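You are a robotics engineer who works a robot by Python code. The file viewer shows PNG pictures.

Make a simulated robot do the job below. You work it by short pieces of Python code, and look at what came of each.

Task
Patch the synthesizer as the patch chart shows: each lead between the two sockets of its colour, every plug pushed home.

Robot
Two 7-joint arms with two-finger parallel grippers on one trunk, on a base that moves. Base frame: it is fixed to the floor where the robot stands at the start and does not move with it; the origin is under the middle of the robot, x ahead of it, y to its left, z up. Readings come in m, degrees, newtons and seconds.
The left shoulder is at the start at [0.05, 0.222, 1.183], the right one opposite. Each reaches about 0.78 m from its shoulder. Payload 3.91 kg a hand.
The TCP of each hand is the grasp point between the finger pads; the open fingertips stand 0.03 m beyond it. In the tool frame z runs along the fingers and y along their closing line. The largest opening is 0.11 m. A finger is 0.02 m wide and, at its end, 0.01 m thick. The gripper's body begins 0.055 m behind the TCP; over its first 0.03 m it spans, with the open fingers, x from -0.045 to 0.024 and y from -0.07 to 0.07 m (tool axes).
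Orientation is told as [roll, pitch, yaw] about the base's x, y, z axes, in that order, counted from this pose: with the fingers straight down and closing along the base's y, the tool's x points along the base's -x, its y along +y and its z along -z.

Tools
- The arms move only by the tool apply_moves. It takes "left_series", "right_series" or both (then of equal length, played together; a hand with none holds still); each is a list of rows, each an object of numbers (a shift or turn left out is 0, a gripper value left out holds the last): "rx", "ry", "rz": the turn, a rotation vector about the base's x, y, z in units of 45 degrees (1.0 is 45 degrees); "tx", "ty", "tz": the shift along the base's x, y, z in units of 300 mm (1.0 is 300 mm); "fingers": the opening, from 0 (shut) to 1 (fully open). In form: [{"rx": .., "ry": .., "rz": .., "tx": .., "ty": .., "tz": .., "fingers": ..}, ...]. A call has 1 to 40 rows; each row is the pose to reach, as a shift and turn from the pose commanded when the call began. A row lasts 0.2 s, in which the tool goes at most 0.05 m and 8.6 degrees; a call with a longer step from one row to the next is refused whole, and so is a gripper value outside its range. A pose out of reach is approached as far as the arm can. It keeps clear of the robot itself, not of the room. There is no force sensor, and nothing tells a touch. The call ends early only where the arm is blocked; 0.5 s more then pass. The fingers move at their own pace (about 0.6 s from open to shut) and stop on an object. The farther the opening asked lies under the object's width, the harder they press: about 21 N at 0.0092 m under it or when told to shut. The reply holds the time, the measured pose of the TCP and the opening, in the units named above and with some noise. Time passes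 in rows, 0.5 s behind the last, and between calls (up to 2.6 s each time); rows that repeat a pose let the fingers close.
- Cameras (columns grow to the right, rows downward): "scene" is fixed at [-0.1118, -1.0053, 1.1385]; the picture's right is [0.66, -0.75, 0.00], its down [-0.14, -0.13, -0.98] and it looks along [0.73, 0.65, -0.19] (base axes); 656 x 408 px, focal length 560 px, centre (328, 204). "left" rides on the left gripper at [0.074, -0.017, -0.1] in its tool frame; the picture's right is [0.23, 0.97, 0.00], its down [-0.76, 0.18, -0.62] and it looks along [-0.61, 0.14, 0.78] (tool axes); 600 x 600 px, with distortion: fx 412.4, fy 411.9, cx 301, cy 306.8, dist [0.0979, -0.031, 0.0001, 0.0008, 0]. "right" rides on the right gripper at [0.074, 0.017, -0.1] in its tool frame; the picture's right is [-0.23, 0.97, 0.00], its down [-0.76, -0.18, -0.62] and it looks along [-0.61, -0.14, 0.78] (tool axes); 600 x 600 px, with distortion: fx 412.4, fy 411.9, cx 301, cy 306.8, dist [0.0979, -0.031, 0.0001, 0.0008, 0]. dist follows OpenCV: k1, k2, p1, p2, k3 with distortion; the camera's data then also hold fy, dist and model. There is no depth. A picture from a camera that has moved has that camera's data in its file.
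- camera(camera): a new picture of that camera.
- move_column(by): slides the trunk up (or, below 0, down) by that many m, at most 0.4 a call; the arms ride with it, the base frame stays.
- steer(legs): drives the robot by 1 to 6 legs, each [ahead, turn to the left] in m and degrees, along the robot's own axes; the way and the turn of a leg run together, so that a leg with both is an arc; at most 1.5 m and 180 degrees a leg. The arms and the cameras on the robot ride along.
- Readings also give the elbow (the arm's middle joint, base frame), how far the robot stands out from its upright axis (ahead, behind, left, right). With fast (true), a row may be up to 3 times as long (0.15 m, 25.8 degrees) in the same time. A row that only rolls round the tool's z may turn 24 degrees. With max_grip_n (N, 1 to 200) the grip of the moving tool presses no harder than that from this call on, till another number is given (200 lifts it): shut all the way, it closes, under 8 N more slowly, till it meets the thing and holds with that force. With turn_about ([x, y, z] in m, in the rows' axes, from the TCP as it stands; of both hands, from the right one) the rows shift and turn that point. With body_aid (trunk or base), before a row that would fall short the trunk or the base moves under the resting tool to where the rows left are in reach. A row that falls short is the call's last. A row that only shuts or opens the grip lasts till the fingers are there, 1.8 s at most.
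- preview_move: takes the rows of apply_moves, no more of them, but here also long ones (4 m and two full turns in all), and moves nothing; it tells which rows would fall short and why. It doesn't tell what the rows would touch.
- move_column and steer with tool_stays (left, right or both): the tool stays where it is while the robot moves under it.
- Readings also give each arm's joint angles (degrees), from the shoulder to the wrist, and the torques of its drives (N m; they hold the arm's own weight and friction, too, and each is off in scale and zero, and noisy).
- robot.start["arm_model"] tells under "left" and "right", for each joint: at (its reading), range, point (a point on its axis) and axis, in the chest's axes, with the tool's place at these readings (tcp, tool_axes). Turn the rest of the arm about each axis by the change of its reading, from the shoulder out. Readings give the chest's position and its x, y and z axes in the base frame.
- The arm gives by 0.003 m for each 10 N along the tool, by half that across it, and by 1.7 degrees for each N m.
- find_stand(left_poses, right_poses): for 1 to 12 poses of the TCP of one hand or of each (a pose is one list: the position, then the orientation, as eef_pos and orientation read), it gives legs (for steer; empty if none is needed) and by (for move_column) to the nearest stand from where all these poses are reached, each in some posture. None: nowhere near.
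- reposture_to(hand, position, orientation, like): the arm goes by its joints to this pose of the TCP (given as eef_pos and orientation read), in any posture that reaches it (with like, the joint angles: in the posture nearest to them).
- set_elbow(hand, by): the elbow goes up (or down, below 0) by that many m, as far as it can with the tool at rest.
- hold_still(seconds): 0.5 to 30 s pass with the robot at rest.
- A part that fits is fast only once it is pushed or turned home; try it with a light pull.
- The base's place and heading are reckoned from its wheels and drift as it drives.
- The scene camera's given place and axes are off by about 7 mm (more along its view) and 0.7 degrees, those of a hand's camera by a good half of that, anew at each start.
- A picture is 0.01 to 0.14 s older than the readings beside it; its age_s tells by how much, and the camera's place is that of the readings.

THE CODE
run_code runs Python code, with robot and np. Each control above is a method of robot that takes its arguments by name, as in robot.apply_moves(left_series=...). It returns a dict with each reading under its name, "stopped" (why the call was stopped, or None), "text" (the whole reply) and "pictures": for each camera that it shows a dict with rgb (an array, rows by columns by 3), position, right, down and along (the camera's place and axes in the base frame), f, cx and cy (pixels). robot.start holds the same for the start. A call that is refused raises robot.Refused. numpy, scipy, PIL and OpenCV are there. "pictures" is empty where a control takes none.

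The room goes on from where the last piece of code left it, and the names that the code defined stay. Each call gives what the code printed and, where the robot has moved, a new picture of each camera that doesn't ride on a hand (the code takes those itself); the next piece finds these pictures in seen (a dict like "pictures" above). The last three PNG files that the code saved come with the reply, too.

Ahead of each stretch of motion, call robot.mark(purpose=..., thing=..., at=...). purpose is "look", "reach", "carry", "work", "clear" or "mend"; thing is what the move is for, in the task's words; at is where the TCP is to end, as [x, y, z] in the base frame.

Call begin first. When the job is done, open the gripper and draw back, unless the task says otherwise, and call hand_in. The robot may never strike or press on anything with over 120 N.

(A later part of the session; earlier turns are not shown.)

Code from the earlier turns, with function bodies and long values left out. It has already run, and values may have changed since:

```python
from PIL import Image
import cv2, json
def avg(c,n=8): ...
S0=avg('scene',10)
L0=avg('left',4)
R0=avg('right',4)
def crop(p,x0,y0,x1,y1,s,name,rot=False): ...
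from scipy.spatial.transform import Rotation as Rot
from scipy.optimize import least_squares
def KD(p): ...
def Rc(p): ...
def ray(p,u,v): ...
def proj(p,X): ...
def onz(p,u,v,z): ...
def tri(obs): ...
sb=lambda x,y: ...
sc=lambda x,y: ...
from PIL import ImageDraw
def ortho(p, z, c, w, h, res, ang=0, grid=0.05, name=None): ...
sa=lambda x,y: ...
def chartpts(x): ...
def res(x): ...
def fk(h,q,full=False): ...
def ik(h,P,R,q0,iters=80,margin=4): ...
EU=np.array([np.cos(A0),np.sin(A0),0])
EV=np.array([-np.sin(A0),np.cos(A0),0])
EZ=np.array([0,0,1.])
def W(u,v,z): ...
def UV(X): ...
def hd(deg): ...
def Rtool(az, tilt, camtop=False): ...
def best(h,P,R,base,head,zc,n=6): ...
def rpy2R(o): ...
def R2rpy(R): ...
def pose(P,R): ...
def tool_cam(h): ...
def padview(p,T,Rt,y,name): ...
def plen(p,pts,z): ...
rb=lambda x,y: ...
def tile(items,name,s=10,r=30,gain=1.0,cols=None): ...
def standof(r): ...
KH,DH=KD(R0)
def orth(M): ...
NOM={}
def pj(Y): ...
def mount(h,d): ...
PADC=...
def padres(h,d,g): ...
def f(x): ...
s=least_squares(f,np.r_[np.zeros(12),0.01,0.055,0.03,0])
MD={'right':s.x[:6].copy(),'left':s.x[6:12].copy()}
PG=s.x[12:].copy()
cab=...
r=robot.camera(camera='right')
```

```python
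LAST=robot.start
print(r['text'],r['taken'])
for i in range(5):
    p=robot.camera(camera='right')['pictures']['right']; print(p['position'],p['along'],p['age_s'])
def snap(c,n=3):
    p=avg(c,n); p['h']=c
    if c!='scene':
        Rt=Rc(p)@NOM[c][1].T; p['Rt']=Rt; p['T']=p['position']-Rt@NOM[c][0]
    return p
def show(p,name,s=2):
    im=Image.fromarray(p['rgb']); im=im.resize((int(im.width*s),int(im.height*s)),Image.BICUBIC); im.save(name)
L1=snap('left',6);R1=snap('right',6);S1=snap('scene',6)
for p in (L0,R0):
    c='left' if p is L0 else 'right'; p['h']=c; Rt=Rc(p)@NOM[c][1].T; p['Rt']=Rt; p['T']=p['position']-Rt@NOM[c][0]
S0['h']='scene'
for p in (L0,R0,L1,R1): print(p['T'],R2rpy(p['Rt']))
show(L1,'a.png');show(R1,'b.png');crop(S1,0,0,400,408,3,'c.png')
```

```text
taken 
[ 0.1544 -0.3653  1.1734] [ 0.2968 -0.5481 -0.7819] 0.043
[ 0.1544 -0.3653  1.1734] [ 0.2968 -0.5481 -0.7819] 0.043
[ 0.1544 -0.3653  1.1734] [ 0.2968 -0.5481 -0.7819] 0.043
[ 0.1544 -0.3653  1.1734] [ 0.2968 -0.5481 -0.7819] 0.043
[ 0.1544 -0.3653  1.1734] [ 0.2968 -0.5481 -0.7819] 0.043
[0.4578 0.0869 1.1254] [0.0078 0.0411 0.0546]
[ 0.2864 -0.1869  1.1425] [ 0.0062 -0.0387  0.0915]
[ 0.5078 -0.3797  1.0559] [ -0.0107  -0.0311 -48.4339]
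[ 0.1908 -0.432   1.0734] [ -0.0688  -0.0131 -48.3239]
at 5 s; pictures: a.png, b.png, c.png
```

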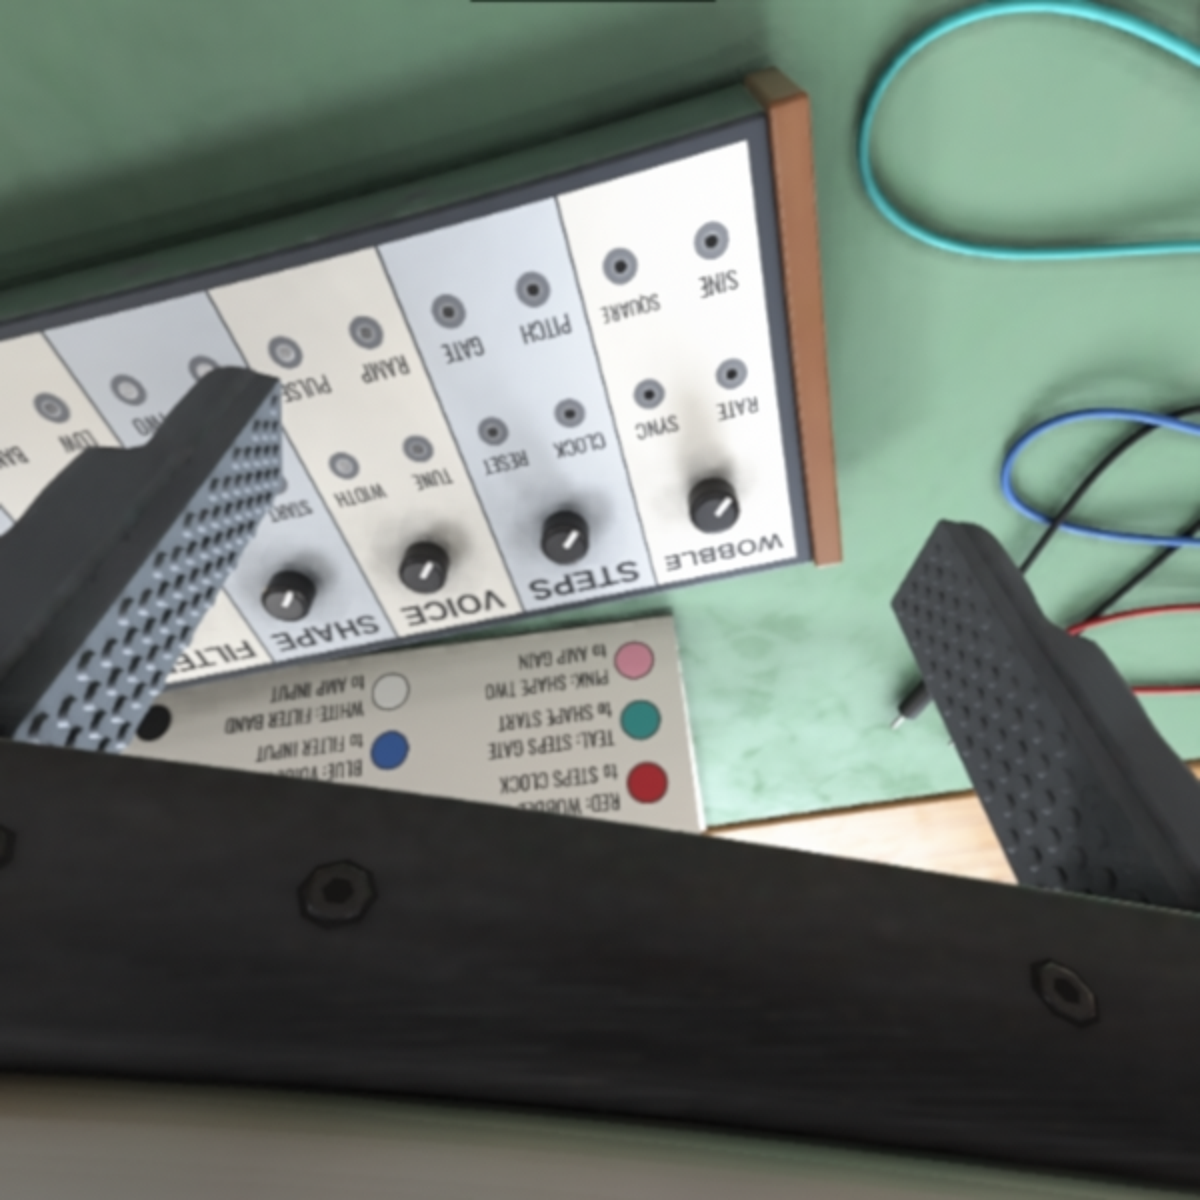

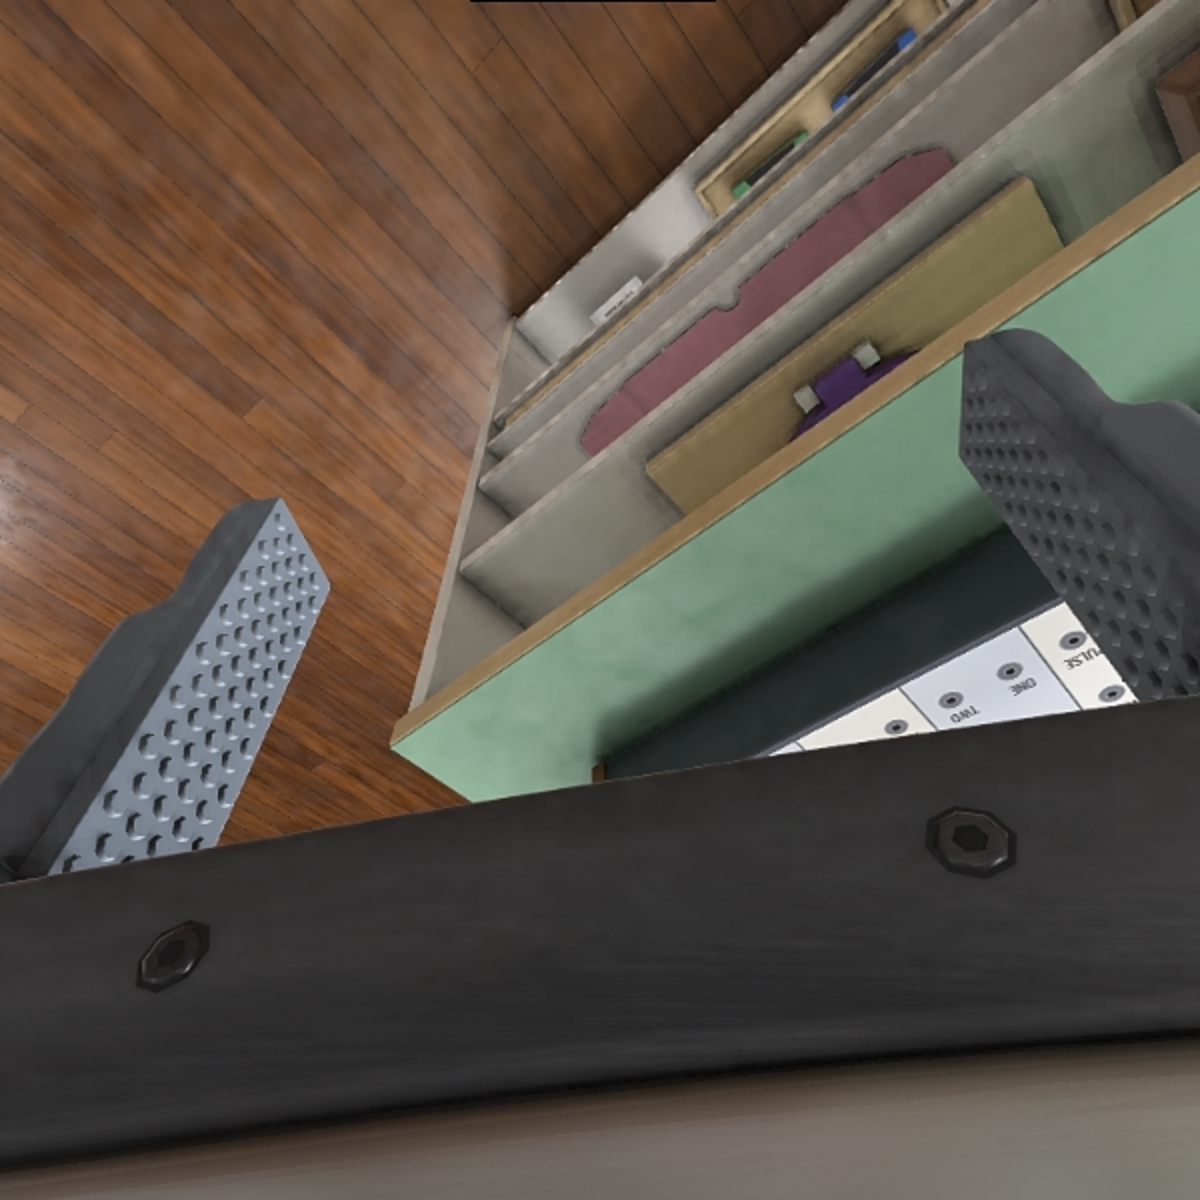

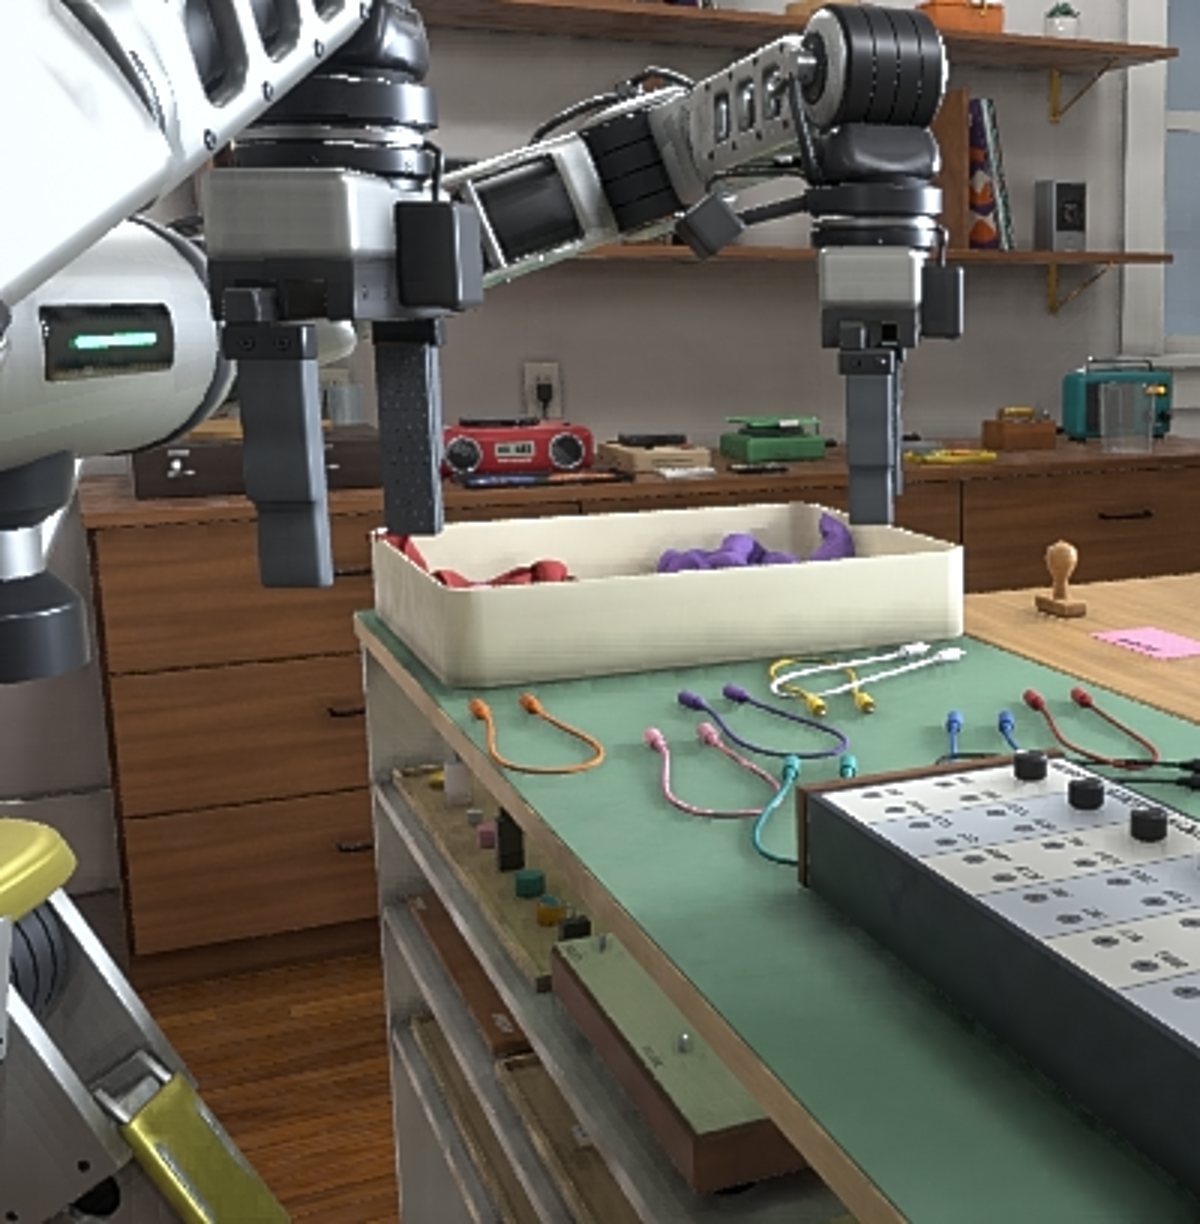

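```python
tile([(L1,340,135),(L1,245,150),(R1,505,335),(R1,460,355),(R0,190,345),(S1,455,350)],'a.png',s=10,r=30,cols=3)
crop(L1,420,180,600,400,5,'b.png',True)
```

```text
at 5 s; pictures: a.png, b.png
```

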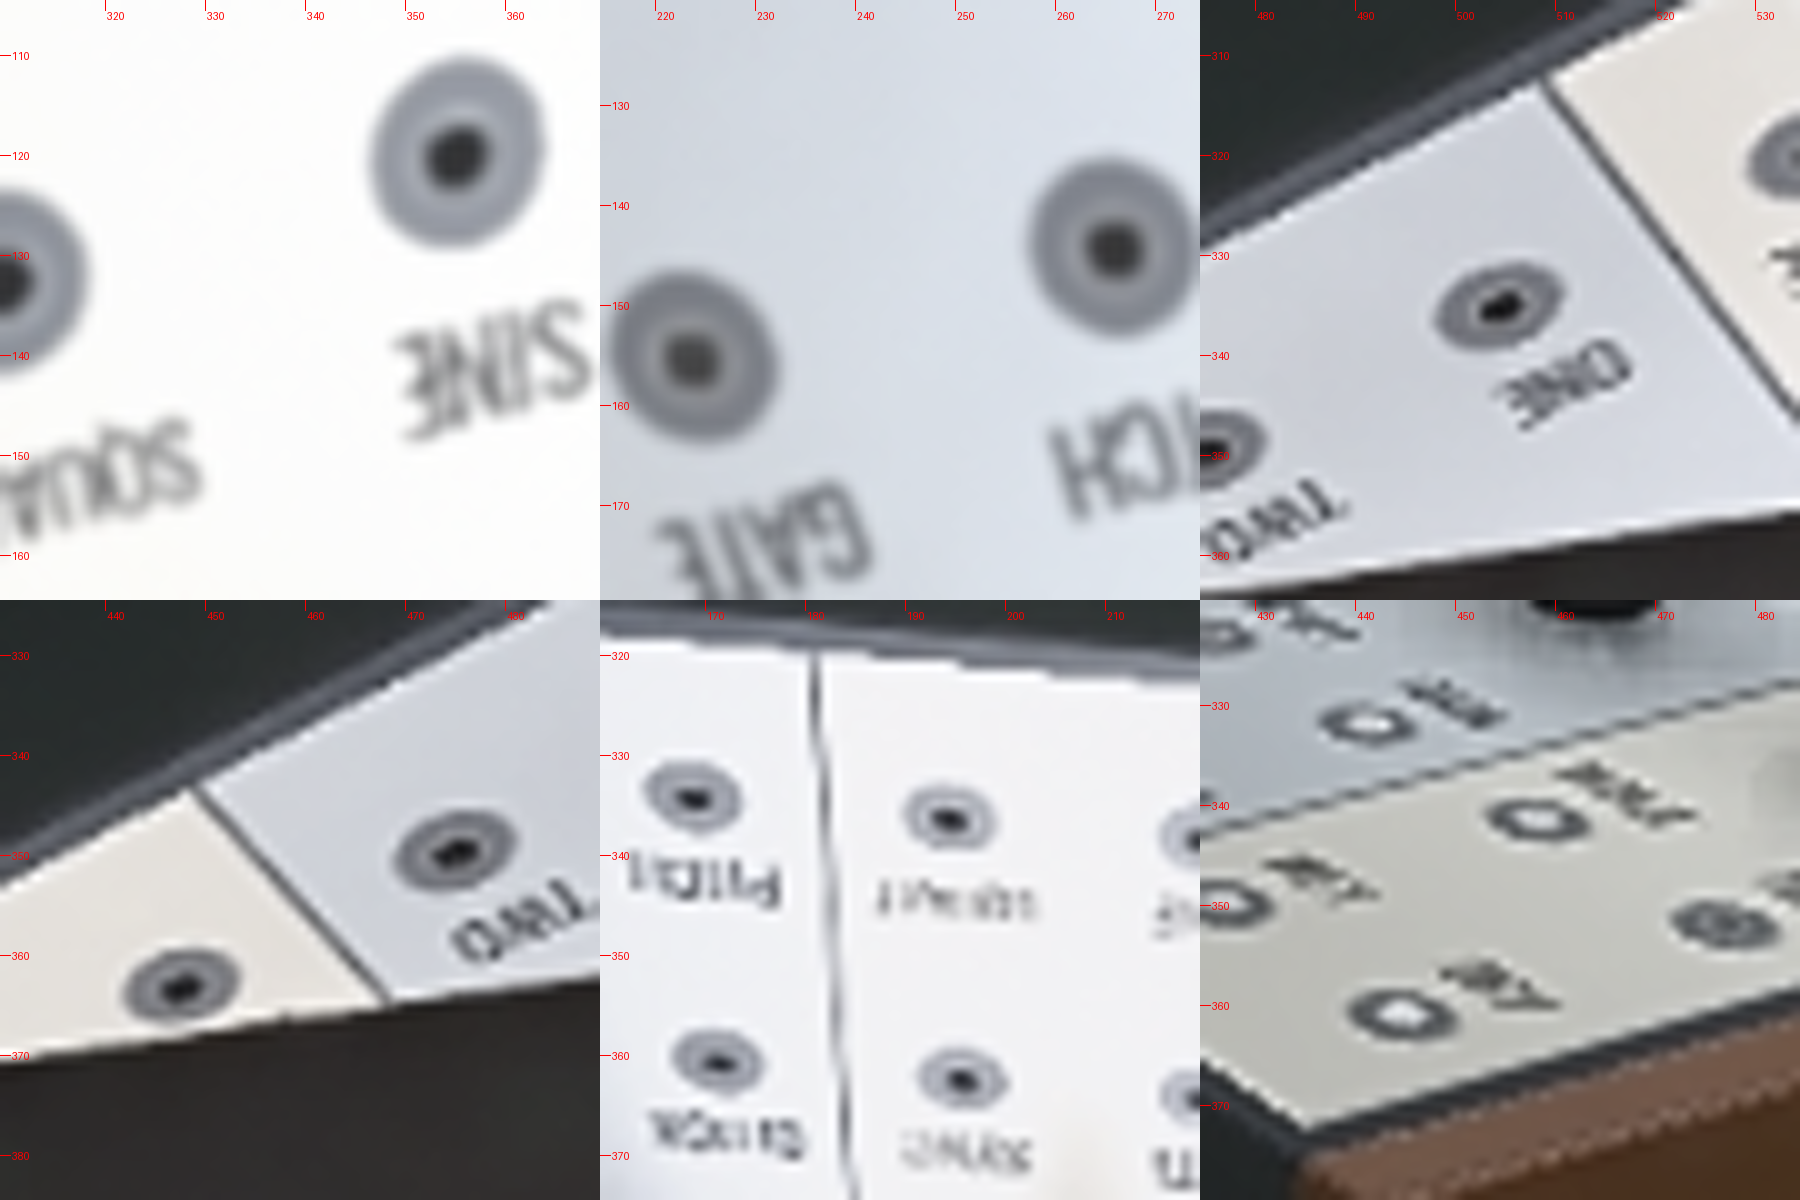

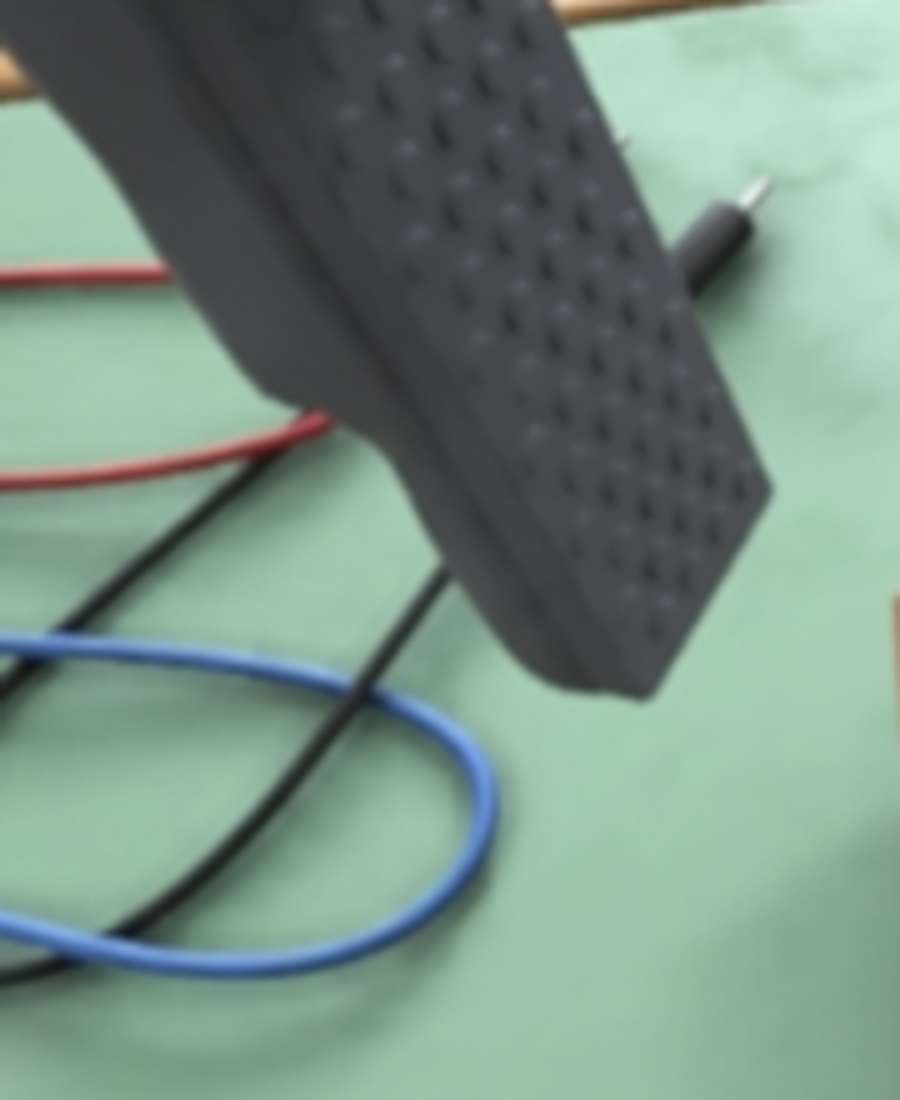

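```python
from scipy.ndimage import map_coordinates, gaussian_filter
SD=np.zeros(6)
PAN=np.array([0.533,-0.348,0.862,np.radians(-20.3),0.0312,0.0624,0.047])
def sock(n,pan=None):
    pan=PAN if pan is None else pan
    c=int(n[1:]); a=pan[3]; eu=np.array([np.cos(a),np.sin(a),0]); ev=np.array([-np.sin(a),np.cos(a),0])
    return pan[:3]-ev*((c//2)*pan[5]+(c%2)*pan[4])+eu*(pan[6] if n[0]=='T' else 0)
ALLS=[r+str(c) for r in 'BT' for c in range(14)]
B0OFF=np.zeros(3)
def campose(p,md=None,sd=None,dv=None,b0=None):
    if p['h']=='scene':
        sd=SD if sd is None else sd
        return p['position']+sd[:3],Rot.from_rotvec(sd[3:]).as_matrix()@Rc(p)
    c,R=mount(p['h'],(MD if md is None else md)[p['h']]); T=p['T'];Rt=p['Rt']
    dv=p.get('dv',np.zeros(6)) if dv is None else dv
    T=T+dv[:3]; Rt=Rot.from_rotvec(dv[3:]).as_matrix()@Rt
    if p.get('e0'):
        b=B0OFF if b0 is None else b0; Z=Rot.from_rotvec([0,0,b[2]]).as_matrix(); T=Z@T+[b[0],b[1],0]; Rt=Z@Rt
    return T+Rt@c,Rt@R
def pjc(p,cp,X):
    Y=(np.atleast_2d(X)-cp[0])@cp[1]
    if p['h']=='scene': return np.stack([p['f']*Y[:,0]/Y[:,2]+327.5,p['f']*Y[:,1]/Y[:,2]+203.5],1)
    return pj(Y)
def PJ(p,X): return pjc(p,campose(p),X)
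def RAY(p,u,v):
    c,R=campose(p); K,D=KD(p); x=cv2.undistortPoints(np.array([[[u+0.5,v+0.5]]],float),K,D)[0,0]
    d=R@np.array([x[0],x[1],1.]); return c,d/np.linalg.norm(d)
def ONZ(p,u,v,z): o,d=RAY(p,u,v); return o+d*(z-o[2])/d[2]
def TRI(obs):
    A=np.zeros((3,3));b=np.zeros(3);rs=[RAY(*o) for o in obs]
    for o,d in rs:
        M=np.eye(3)-np.outer(d,d);A+=M;b+=M@o
    X=np.linalg.solve(A,b)
    return X,np.array([np.linalg.norm(np.cross(X-o,d)) for o,d in rs])
def gray(p):
    if 'g' not in p: p['g']=p['rgb'].astype(float).mean(2)
    return p['g']
def samp(g,uv): return map_coordinates(g,[uv[...,1],uv[...,0]],order=1,mode='nearest')
def ring(p,X,r0=0.0062,it=3,span=0.0022):
    g=gray(p); cp=campose(p); X=np.array(X,float); th=np.linspace(0,2*np.pi,48,endpoint=False); D=np.stack([np.cos(th),np.sin(th),0*th],1)
    for k in range(it):
        rr=np.linspace(r0-span,r0+span,45)
        I=samp(g,pjc(p,cp,(X+D[:,None]*rr[None,:,None]).reshape(-1,3)).reshape(48,45,2))
        G=gaussian_filter(I,(0,2.5),order=(0,1),mode='nearest'); j=G.argmax(1); amp=G.max(1)
        w=np.clip(G-0.5*amp[:,None],0,None)*(np.abs(np.arange(45)[None]-j[:,None])<9); re=(w*rr).sum(1)/(w.sum(1)+1e-9)
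        ok=(amp>0.3*np.median(amp))&(j>1)&(j<43)
        if ok.sum()<20: return None
        A=np.c_[D[:,:2],np.ones(48)]; wt=ok*1.0
        for _ in range(6):
            sol=np.linalg.lstsq(A*wt[:,None],re*wt,rcond=None)[0]; e=re-A@sol; wt=ok/np.sqrt(1+(e/0.00025)**4)
        X[:2]+=sol[:2]
    inl=(ok&(np.abs(e)<0.0004)).mean()
    return pjc(p,cp,X)[0],sol[2],inl,X
L0['e0']=R0['e0']=True
init={id(L1):dict(B0=(355,120),B1=(310,133),B2=(266,144.5),B3=(224,155),B4=(183,166),B5=(142,176),B7=(64,195),B8=(26,204),T0=(365.5,186.5),T1=(324.5,196.5),T2=(284.5,206),T3=(246,215.5),T4=(208.5,224),T5=(172,232.5)),
 id(R1):dict(B5=(536,320),B6=(504.5,335),B7=(475,349.5),B8=(447.5,363),T5=(555.5,346.5)),
 id(R0):dict(B0=(220,338.5),B1=(194.5,336),B2=(169,334),T0=(220,364.5),T1=(195.5,362.5),T2=(171,361),T3=(146.5,359),B7=(32.5,323),T8=(15.5,349.5)),
 id(S0):{k:(sc(*q)[0]-.5,sc(*q)[1]-.5) for k,q in dict(B0=(215,149),B1=(260,180),B2=(310,210),B3=(362,243),B4=(418,278),B5=(477,315),B6=(540,355),B7=(608,397),B8=(680,442),B9=(759,491),B10=(843,544),B11=(934,600),B12=(1033,661),B13=(1141,728),T0=(360,128),T1=(410,155),T2=(462,185),T3=(518,216),T4=(577,249),T5=(640,285),T6=(707,322),T7=(778,362),T8=(855,404),T9=(936,451),T10=(1024,501),T11=(1119,553),T12=(1222,611),T13=(1335,675)).items()}}
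VIEWS=[]
for p in (L1,R1,R0,S0):
    p['obs']={}
    for k,q in init[id(p)].items():
        o=ring(p,ONZ(p,*q,0.862),span=0.003 if p['h']=='scene' else 0.0022)
        if o is not None and np.linalg.norm(o[0]-q)<1.5: p['obs'][k]=o[0]
        else: p['obs'][k]=np.array(q,float)
        if o is not None and p is not S0: print(p['h'],k,o[0],round(o[1]*1000,2),round(o[2],2))
    VIEWS.append(p)
L0['obs']={}; VIEWS.append(L0)
# loose plugs' barrel centres
for p,d in ((L0,dict(pA=(372/2-.5,489/2-.5),pB=(339/2-.5,535/2-.5),oA=(380-408/12-.5,300-620/12-.5),oB=(380-655/12-.5,300-322/12-.5))),(R0,dict(pA=(rb(168,350)[0]-.5,rb(168,350)[1]-.5),pB=(rb(240,246)[0]-.5,rb(240,246)[1]-.5),tA=(rb(663,229)[0]-.5,rb(663,229)[1]-.5))),(S0,{k:(sb(*q)[0]-.5,sb(*q)[1]-.5) for k,q in dict(pA=(468,336),pB=(575,326),oA=(117,277),oB=(220,267),tA=(742,390)).items()})):
    p['obs'].update({k:np.array(v) for k,v in d.items()})
PTS=dict(pA=[0.647,0,0.81],pB=[0.683,-0.017,0.81],oA=[0.61,0.18,0.81],oB=[0.648,0.165,0.81],tA=[0.67,-0.128,0.81])
def BA(verbose=True):
    global PAN,SD,B0OFF,PG,ZPL
    hv=[p for p in VIEWS if p['h']!='scene']; keys=list(PTS)
    x0=np.r_[MD['right'],MD['left'],SD,PAN,B0OFF,PG,ZPL,np.concatenate([PTS[k] for k in keys]),np.concatenate([p.get('dv',np.zeros(6)) for p in hv])]
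    o=33+3*len(keys)
    def f(x,parts=False):
        md={'right':x[:6],'left':x[6:12]}; sd=x[12:18]; pan=x[18:25]; b0=x[25:28]; g=x[28:32]; pts={k:x[33+3*i:36+3*i] for i,k in enumerate(keys)}
        pts.update({n:sock(n,pan) for n in ALLS}); r=[];i=0;pp=[]
        for p in VIEWS:
            dv=None
            if p['h']!='scene': dv=x[o+6*i:o+6*i+6]; i+=1; r.append(dv/np.r_[[0.0006]*3,[0.001]*3])
            if not p['obs']: continue
            e=pjc(p,campose(p,md,sd,dv,b0),np.array([pts[k] for k in p['obs']]))-np.array(list(p['obs'].values()))
            sg=np.array([0.2 if k in ALLS else 0.6 for k in p['obs']]); r.append((e/sg[:,None]).ravel()); pp.append((p['h'],len(e),np.sqrt((e**2).mean()).round(2),np.abs(e).max().round(2)))
        r+=[np.array(padres('right',x[:6],g))*0.7,np.array(padres('left',x[6:12],g))*0.7,x[[0,1,2,6,7,8]]/0.003,x[[3,4,5,9,10,11]]/0.006,(g-[0.01,0.056,0.03,0])/[0.001,0.0015,0.0005,0.0005],sd/np.r_[[0.007]*3,[0.01]*3],b0/[0.005,0.005,0.01],np.array([(pts[k][2]-x[32])/0.0005 for k in keys])]
        return pp if parts else np.concatenate(r)
    s=least_squares(f,x0,x_scale=1e-3,loss='soft_l1',f_scale=2.5); x=s.x
    sig=np.sqrt(np.diag(np.linalg.inv(s.jac.T@s.jac)))
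    MD['right']=x[:6];MD['left']=x[6:12];SD=x[12:18];PAN=x[18:25];B0OFF=x[25:28];PG=x[28:32];ZPL=x[32]
    for i,k in enumerate(keys): PTS[k]=x[33+3*i:36+3*i]
    for i,p in enumerate(hv): p['dv']=x[o+6*i:o+6*i+6]
    if verbose:
        print([(a,b,float(c),float(d)) for a,b,c,d in f(x,True)])
        for n,a,b in (('R',0,6),('L',6,12),('S',12,18),('PAN',18,25),('b0',25,28),('pad',28,32),('zplug',32,33)): print(n,(x[a:b]*1000).round(2),'+-',(sig[a:b]*1000).round(2))
ZPL=0.81
BA()
```

```text
left B0 [355.2791 120.013 ] 5.68 1.0
left B1 [309.6079 132.7185] 5.73 1.0
left B2 [266.0089 144.4048] 5.77 1.0
left B3 [223.8221 155.3839] 5.75 1.0
left B4 [182.6883 165.8818] 5.74 1.0
left B5 [142.2025 175.8753] 5.74 1.0
left B7 [ 63.8034 194.7015] 5.77 1.0
left B8 [ 25.5005 203.658 ] 5.75 1.0
left T0 [365.2834 186.5395] 5.67 1.0
left T1 [324.056  196.6486] 5.7 1.0
left T2 [284.3922 206.2406] 5.73 1.0
left T3 [246.073 215.326] 5.75 1.0
left T4 [208.5978 224.0395] 5.7 1.0
left T5 [171.6073 232.4875] 5.73 1.0
right B5 [535.9799 319.923 ] 5.8 0.94
right B6 [504.4214 335.2437] 5.85 0.9
right B7 [475.0434 349.622 ] 5.87 0.98
right B8 [447.7206 363.2002] 5.87 0.9
right T5 [555.4226 346.423 ] 5.88 0.96
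right B0 [219.973  338.4322] 5.64 0.9
right B1 [194.581 336.41 ] 5.6 0.88
right B2 [168.9454 334.1245] 5.87 0.94
right T0 [219.6694 364.3658] 5.6 0.83
right T1 [195.866  362.4745] 5.76 0.92
right T2 [171.3182 360.624 ] 5.85 0.9
right T3 [146.8899 358.7268] 5.8 0.81
right B7 [ 32.6089 323.1889] 5.8 0.94
right T8 [ 15.6931 349.4322] 5.64 0.85
[('left', 14, 0.06, 0.13), ('right', 5, 0.07, 0.12), ('right', 12, 0.11, 0.22), ('scene', 33, 0.11, 0.45), ('left', 4, 0.1, 0.23)]
R [-4.61 -2.44  2.79 -2.28  2.81  6.4 ] +- [1.04 0.37 1.66 1.53 2.31 1.6 ]
L [ 0.97 -3.38  2.4  -3.46 -5.96 -1.69] +- [1.13 0.51 1.71 2.25 3.55 1.88]
S [ -2.35  19.45   3.12  -0.11  -3.36 -15.07] +- [2.48 3.61 2.2  1.23 2.15 2.13]
PAN [ 526.75 -352.2   865.93 -364.39   30.3    60.44   45.6 ] +- [1.46 0.94 2.46 1.91 0.15 0.26 0.23]
b0 [-0.6   0.39 -8.23] +- [1.37 1.63 2.41]
pad [10.11 57.36 29.88  0.02] +- [0.15 0.75 0.5  0.49]
zplug [813.81] +- [2.75]
at 5 s; pictures: none, as the robot has not moved
```

```python
def ORTHO(p,z,c,w,h,res,grid=0.05,name=None,marks=()):
    # table frame: up = +u, left = +v ; c=(u,v)
    Wd,H=int(w/res),int(h/res); uu,vv=np.meshgrid(np.arange(Wd),np.arange(H))
    X=(c[0]-(vv-H/2)*res)[...,None]*EU+(c[1]-(uu-Wd/2)*res)[...,None]*EV+z*EZ
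    cp=campose(p); X=X.reshape(-1,3); Y=(X-cp[0])@cp[1]; m=pjc(p,cp,X); m[(Y[:,2]<0.01)|(np.hypot(Y[:,0],Y[:,1])>1.3*Y[:,2])]=-10
    m=m.reshape(H,Wd,2).astype(np.float32)
    im=Image.fromarray(cv2.remap(p['rgb'],m[...,0],m[...,1],cv2.INTER_CUBIC)); d=ImageDraw.Draw(im)
    px=lambda u,v:(Wd/2-(v-c[1])/res,H/2-(u-c[0])/res)
    for gu in np.arange(np.floor((c[0]-h/2)/grid),np.ceil((c[0]+h/2)/grid)+1)*grid:
        for gv in np.arange(np.floor((c[1]-w/2)/grid),np.ceil((c[1]+w/2)/grid)+1)*grid:
            x,y=px(gu,gv); d.line([x-3,y,x+3,y],fill=(255,0,0));d.line([x,y-3,x,y+3],fill=(255,0,0)); d.text((x+3,y+2),f'{gu:.2f},{gv:.2f}',fill=(200,0,0))
    for q in marks:
        x,y=px(*UV(q)[:2]); d.ellipse([x-4,y-4,x+4,y+4],outline=(255,0,255))
    if name: im.save(name)
    return im
from scipy.interpolate import PchipInterpolator
CUR={'left':[L1['T'].copy(),L1['Rt'].copy(),1.0],'right':[R1['T'].copy(),R1['Rt'].copy(),1.0]}
def densify(h,wps,vs=0.035,va=7.0,blend=0.025):
    # polyline through the waypoints with rounded corners; returns a function of 0..1 and the rows it needs
    P=[CUR[h][0]]+[np.array(w[0],float) for w in wps]; R=[CUR[h][1]]; F=[CUR[h][2]]
    for w in wps: R.append(R[-1] if w[1] is None else w[1]); F.append(F[-1] if len(w)<3 or w[2] is None else w[2])
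    rv=[Rot.from_matrix(R[i+1]@R[i].T).as_rotvec() for i in range(len(wps))]
    d=np.array([max(np.linalg.norm(P[i+1]-P[i])/(w[3] if len(w)>3 else vs),np.degrees(np.linalg.norm(rv[i]))/va,1e-3) for i,w in enumerate(wps)]); t=np.r_[0,np.cumsum(d)]
    def raw(s):
        s=np.clip(s,0,t[-1]); i=min(np.searchsorted(t,s,'right')-1,len(d)-1); a=(s-t[i])/d[i]
        return P[i]+a*(P[i+1]-P[i]),Rot.from_rotvec(rv[i]*a).as_matrix()@R[i],F[i]+a*(F[i+1]-F[i])
    def fn(x):
        s=x*t[-1]; b=min(1.2,s,t[-1]-s)
        if b<1e-6 or len(d)==1: return raw(s)
        L=[raw(s+k*b) for k in (-1,-.5,0,.5,1)]
        return np.mean([l[0] for l in L],0),orth(np.mean([l[1] for l in L],0)),L[2][2]
    return fn,t[-1]
def ease(n):
    v=np.ones(n)
    if n>=5: v[0]=v[-1]=0.4; v[1]=v[-2]=0.8
    elif n>=3: v[0]=v[-1]=0.6
    return np.cumsum(v)/v.sum()
def plan(left=None,right=None,n=None,**kw):
    fs={h:densify(h,w,**kw) for h,w in (('left',left),('right',right)) if w}
    T=max(f[1] for f in fs.values()); n=n or int(np.ceil(T+(1.6 if T>2.5 else 0.5 if T>1.5 else 0)))
    return {h:[f[0](x) for x in ease(n)] for h,f in fs.items()}
def torows(h,seq):
    out=[]
    for P,R,F in seq:
        t=(P-CUR[h][0])/0.3; r=Rot.from_matrix(R@CUR[h][1].T).as_rotvec()/(np.pi/4)
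        out.append(dict(tx=float(t[0]),ty=float(t[1]),tz=float(t[2]),rx=float(r[0]),ry=float(r[1]),rz=float(r[2]),fingers=float(np.clip(F,0,1))))
    return out
def prev(pl): return robot.preview_move(**{h+'_series':torows(h,s[:40]) for h,s in pl.items()})['text']
def meas(r,h): return np.array(r[h+'_eef_pos']),rpy2R(r[h+'_orientation'])
def run(pl,quiet=False,**kw):
    global LAST
    n=len(next(iter(pl.values())))
    for a in range(0,n,40):
        r=robot.apply_moves(**{h+'_series':torows(h,s[a:a+40]) for h,s in pl.items()},**kw); LAST=r
        for h,s in pl.items(): CUR[h]=list(s[a:a+40][-1])
        if r['stopped']:
            print('STOPPED',r['stopped'])
            for h in pl: CUR[h][:2]=meas(r,h)
            break
    if not quiet:
        for h in pl:
            P,R=meas(r,h); print(h,'t',r['time_s'],'uv',UV(P),'err mm',(UV(P-CUR[h][0])*1000).round(1),'deg',np.degrees(Rot.from_matrix(R@CUR[h][1].T).as_rotvec()).round(2),'w',r[h+'_width'],'q',r[h+'_joint angles'],'elbow',UV(r[h+'_elbow']).round(2))
    return r
ORTHO(S1,0.81,(0.76,0.1),0.9,0.6,0.0006,name='a.png')
ORTHO(L1,0.81,(0.76,0.1),0.9,0.6,0.0006,name='b.png')
```

```text
at 5 s; pictures: a.png, b.png
```

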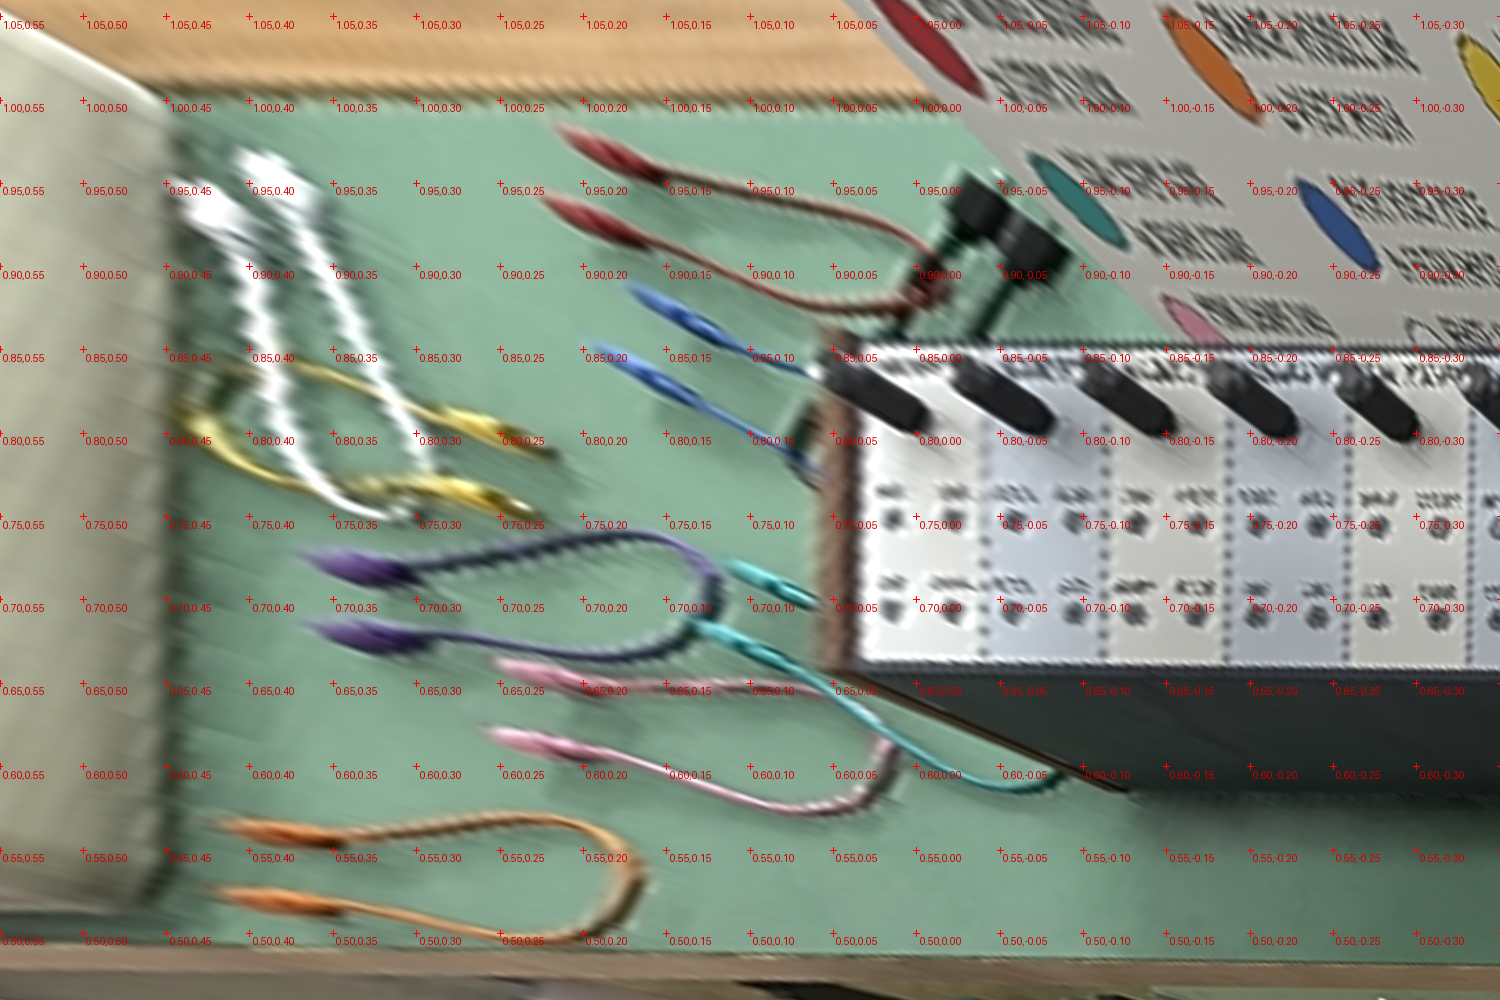

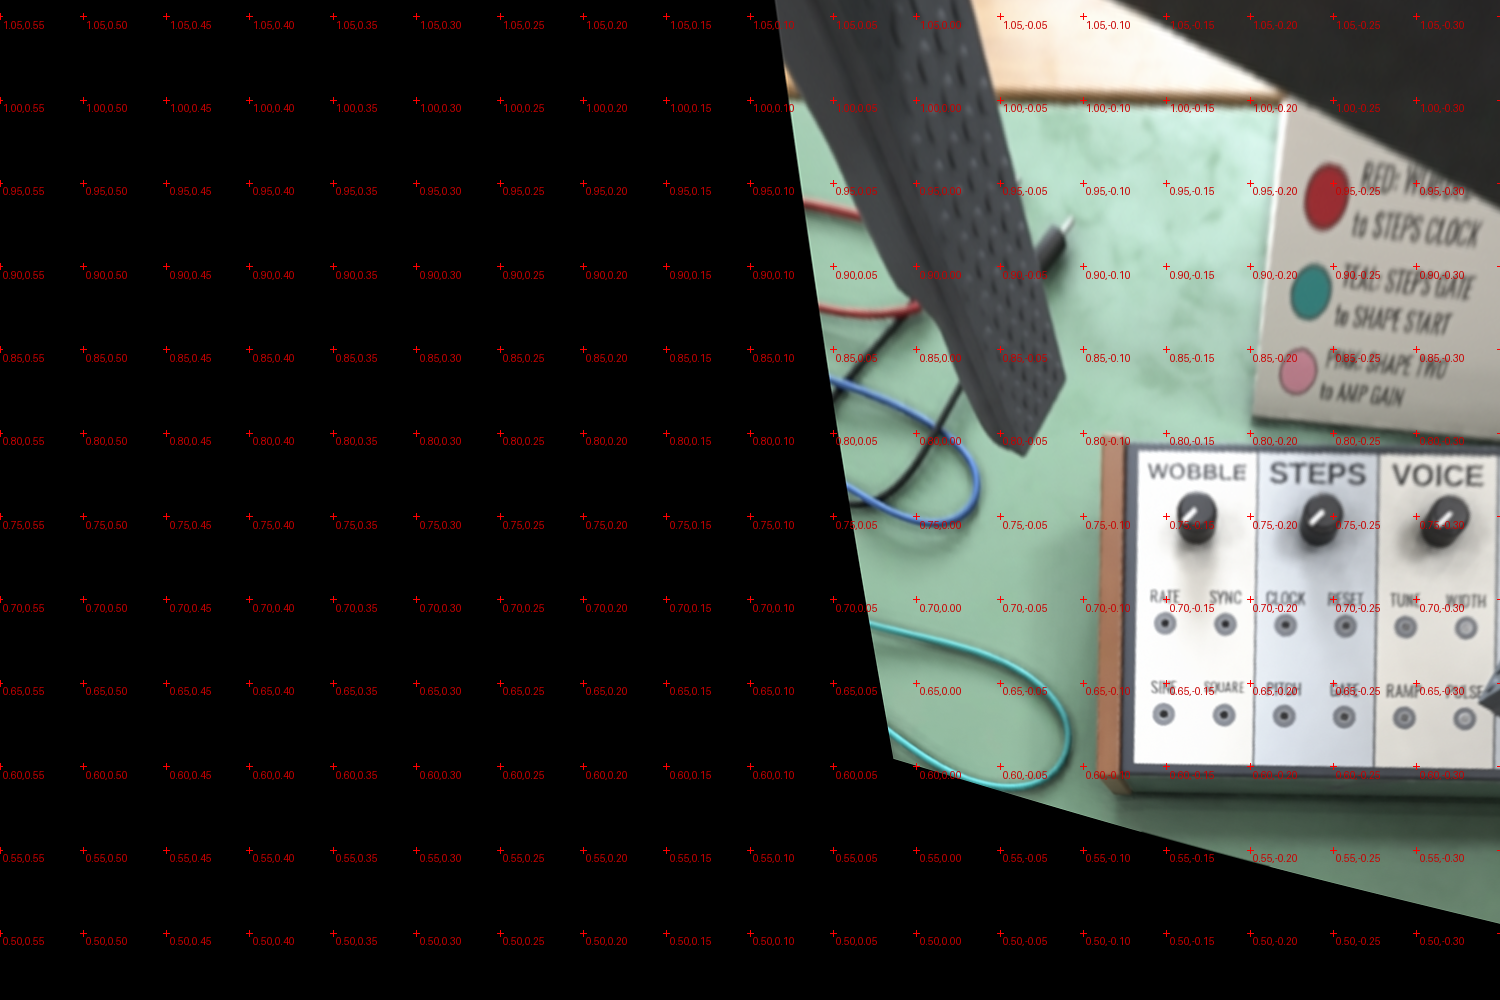

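```python
def tip(P,R,d=0.03): return np.array(P)-d*R[:,2]
RL=Rtool(50,0); RR=Rtool(-15,45)
pl=plan(left=[(tip(W(0.80,0.0,0.99),Rtool(20,0)),Rtool(20,0),0.5),(tip(W(0.881,0.077,0.88),RL),RL,0.3)],right=[(tip(W(0.56,-0.22,0.97),RR),RR,0.45)])
t=prev(pl); print(len(pl['left']),t)
```

```text
16 every row is in reach
at 5 s; pictures: scene
```

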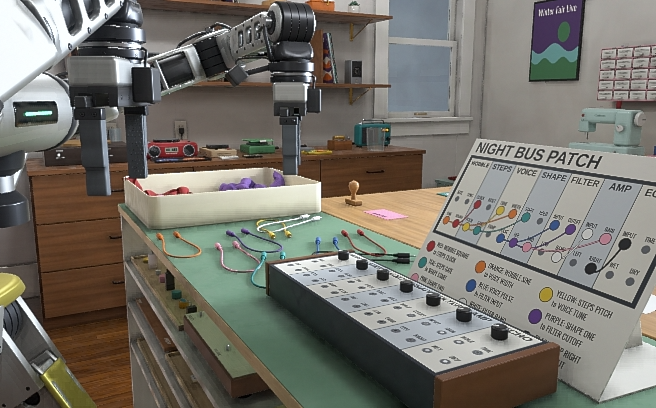

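```python
robot.mark(purpose='reach',thing='red lead',at=[float(x) for x in pl['left'][-1][0]])
r=run(pl)
L2=snap('left');R2=snap('right')
print(UV(L2['T']),UV(R2['T']),r['chest position'])
show(L2,'a.png');show(R2,'b.png')
```

```text
left t 8.5 uv [0.8818 0.0798 0.9086] err mm [ 0.8  2.8 -1.4] deg [-0.01  0.14  0.1 ] w 0.0328 q [93.3, 39.9, -105.4, 34.9, -77.5, 84.6, -87.4] elbow [0.61 0.17 1.12]
right t 8.5 uv [ 0.5376 -0.2242  0.9901] err mm [-1.3 -2.3 -1.1] deg [-0.11  0.13 -0.14] w 0.0493 q [88.6, 27.8, -86.4, 125.7, -130.7, 74.6, -110.9] elbow [ 0.29 -0.5   1.11]
[0.8821 0.0792 0.9107] [ 0.5381 -0.2227  0.9906] [0.1401, -0.0951, 1.1155]
at 9 s; pictures: scene, a.png, b.png
```

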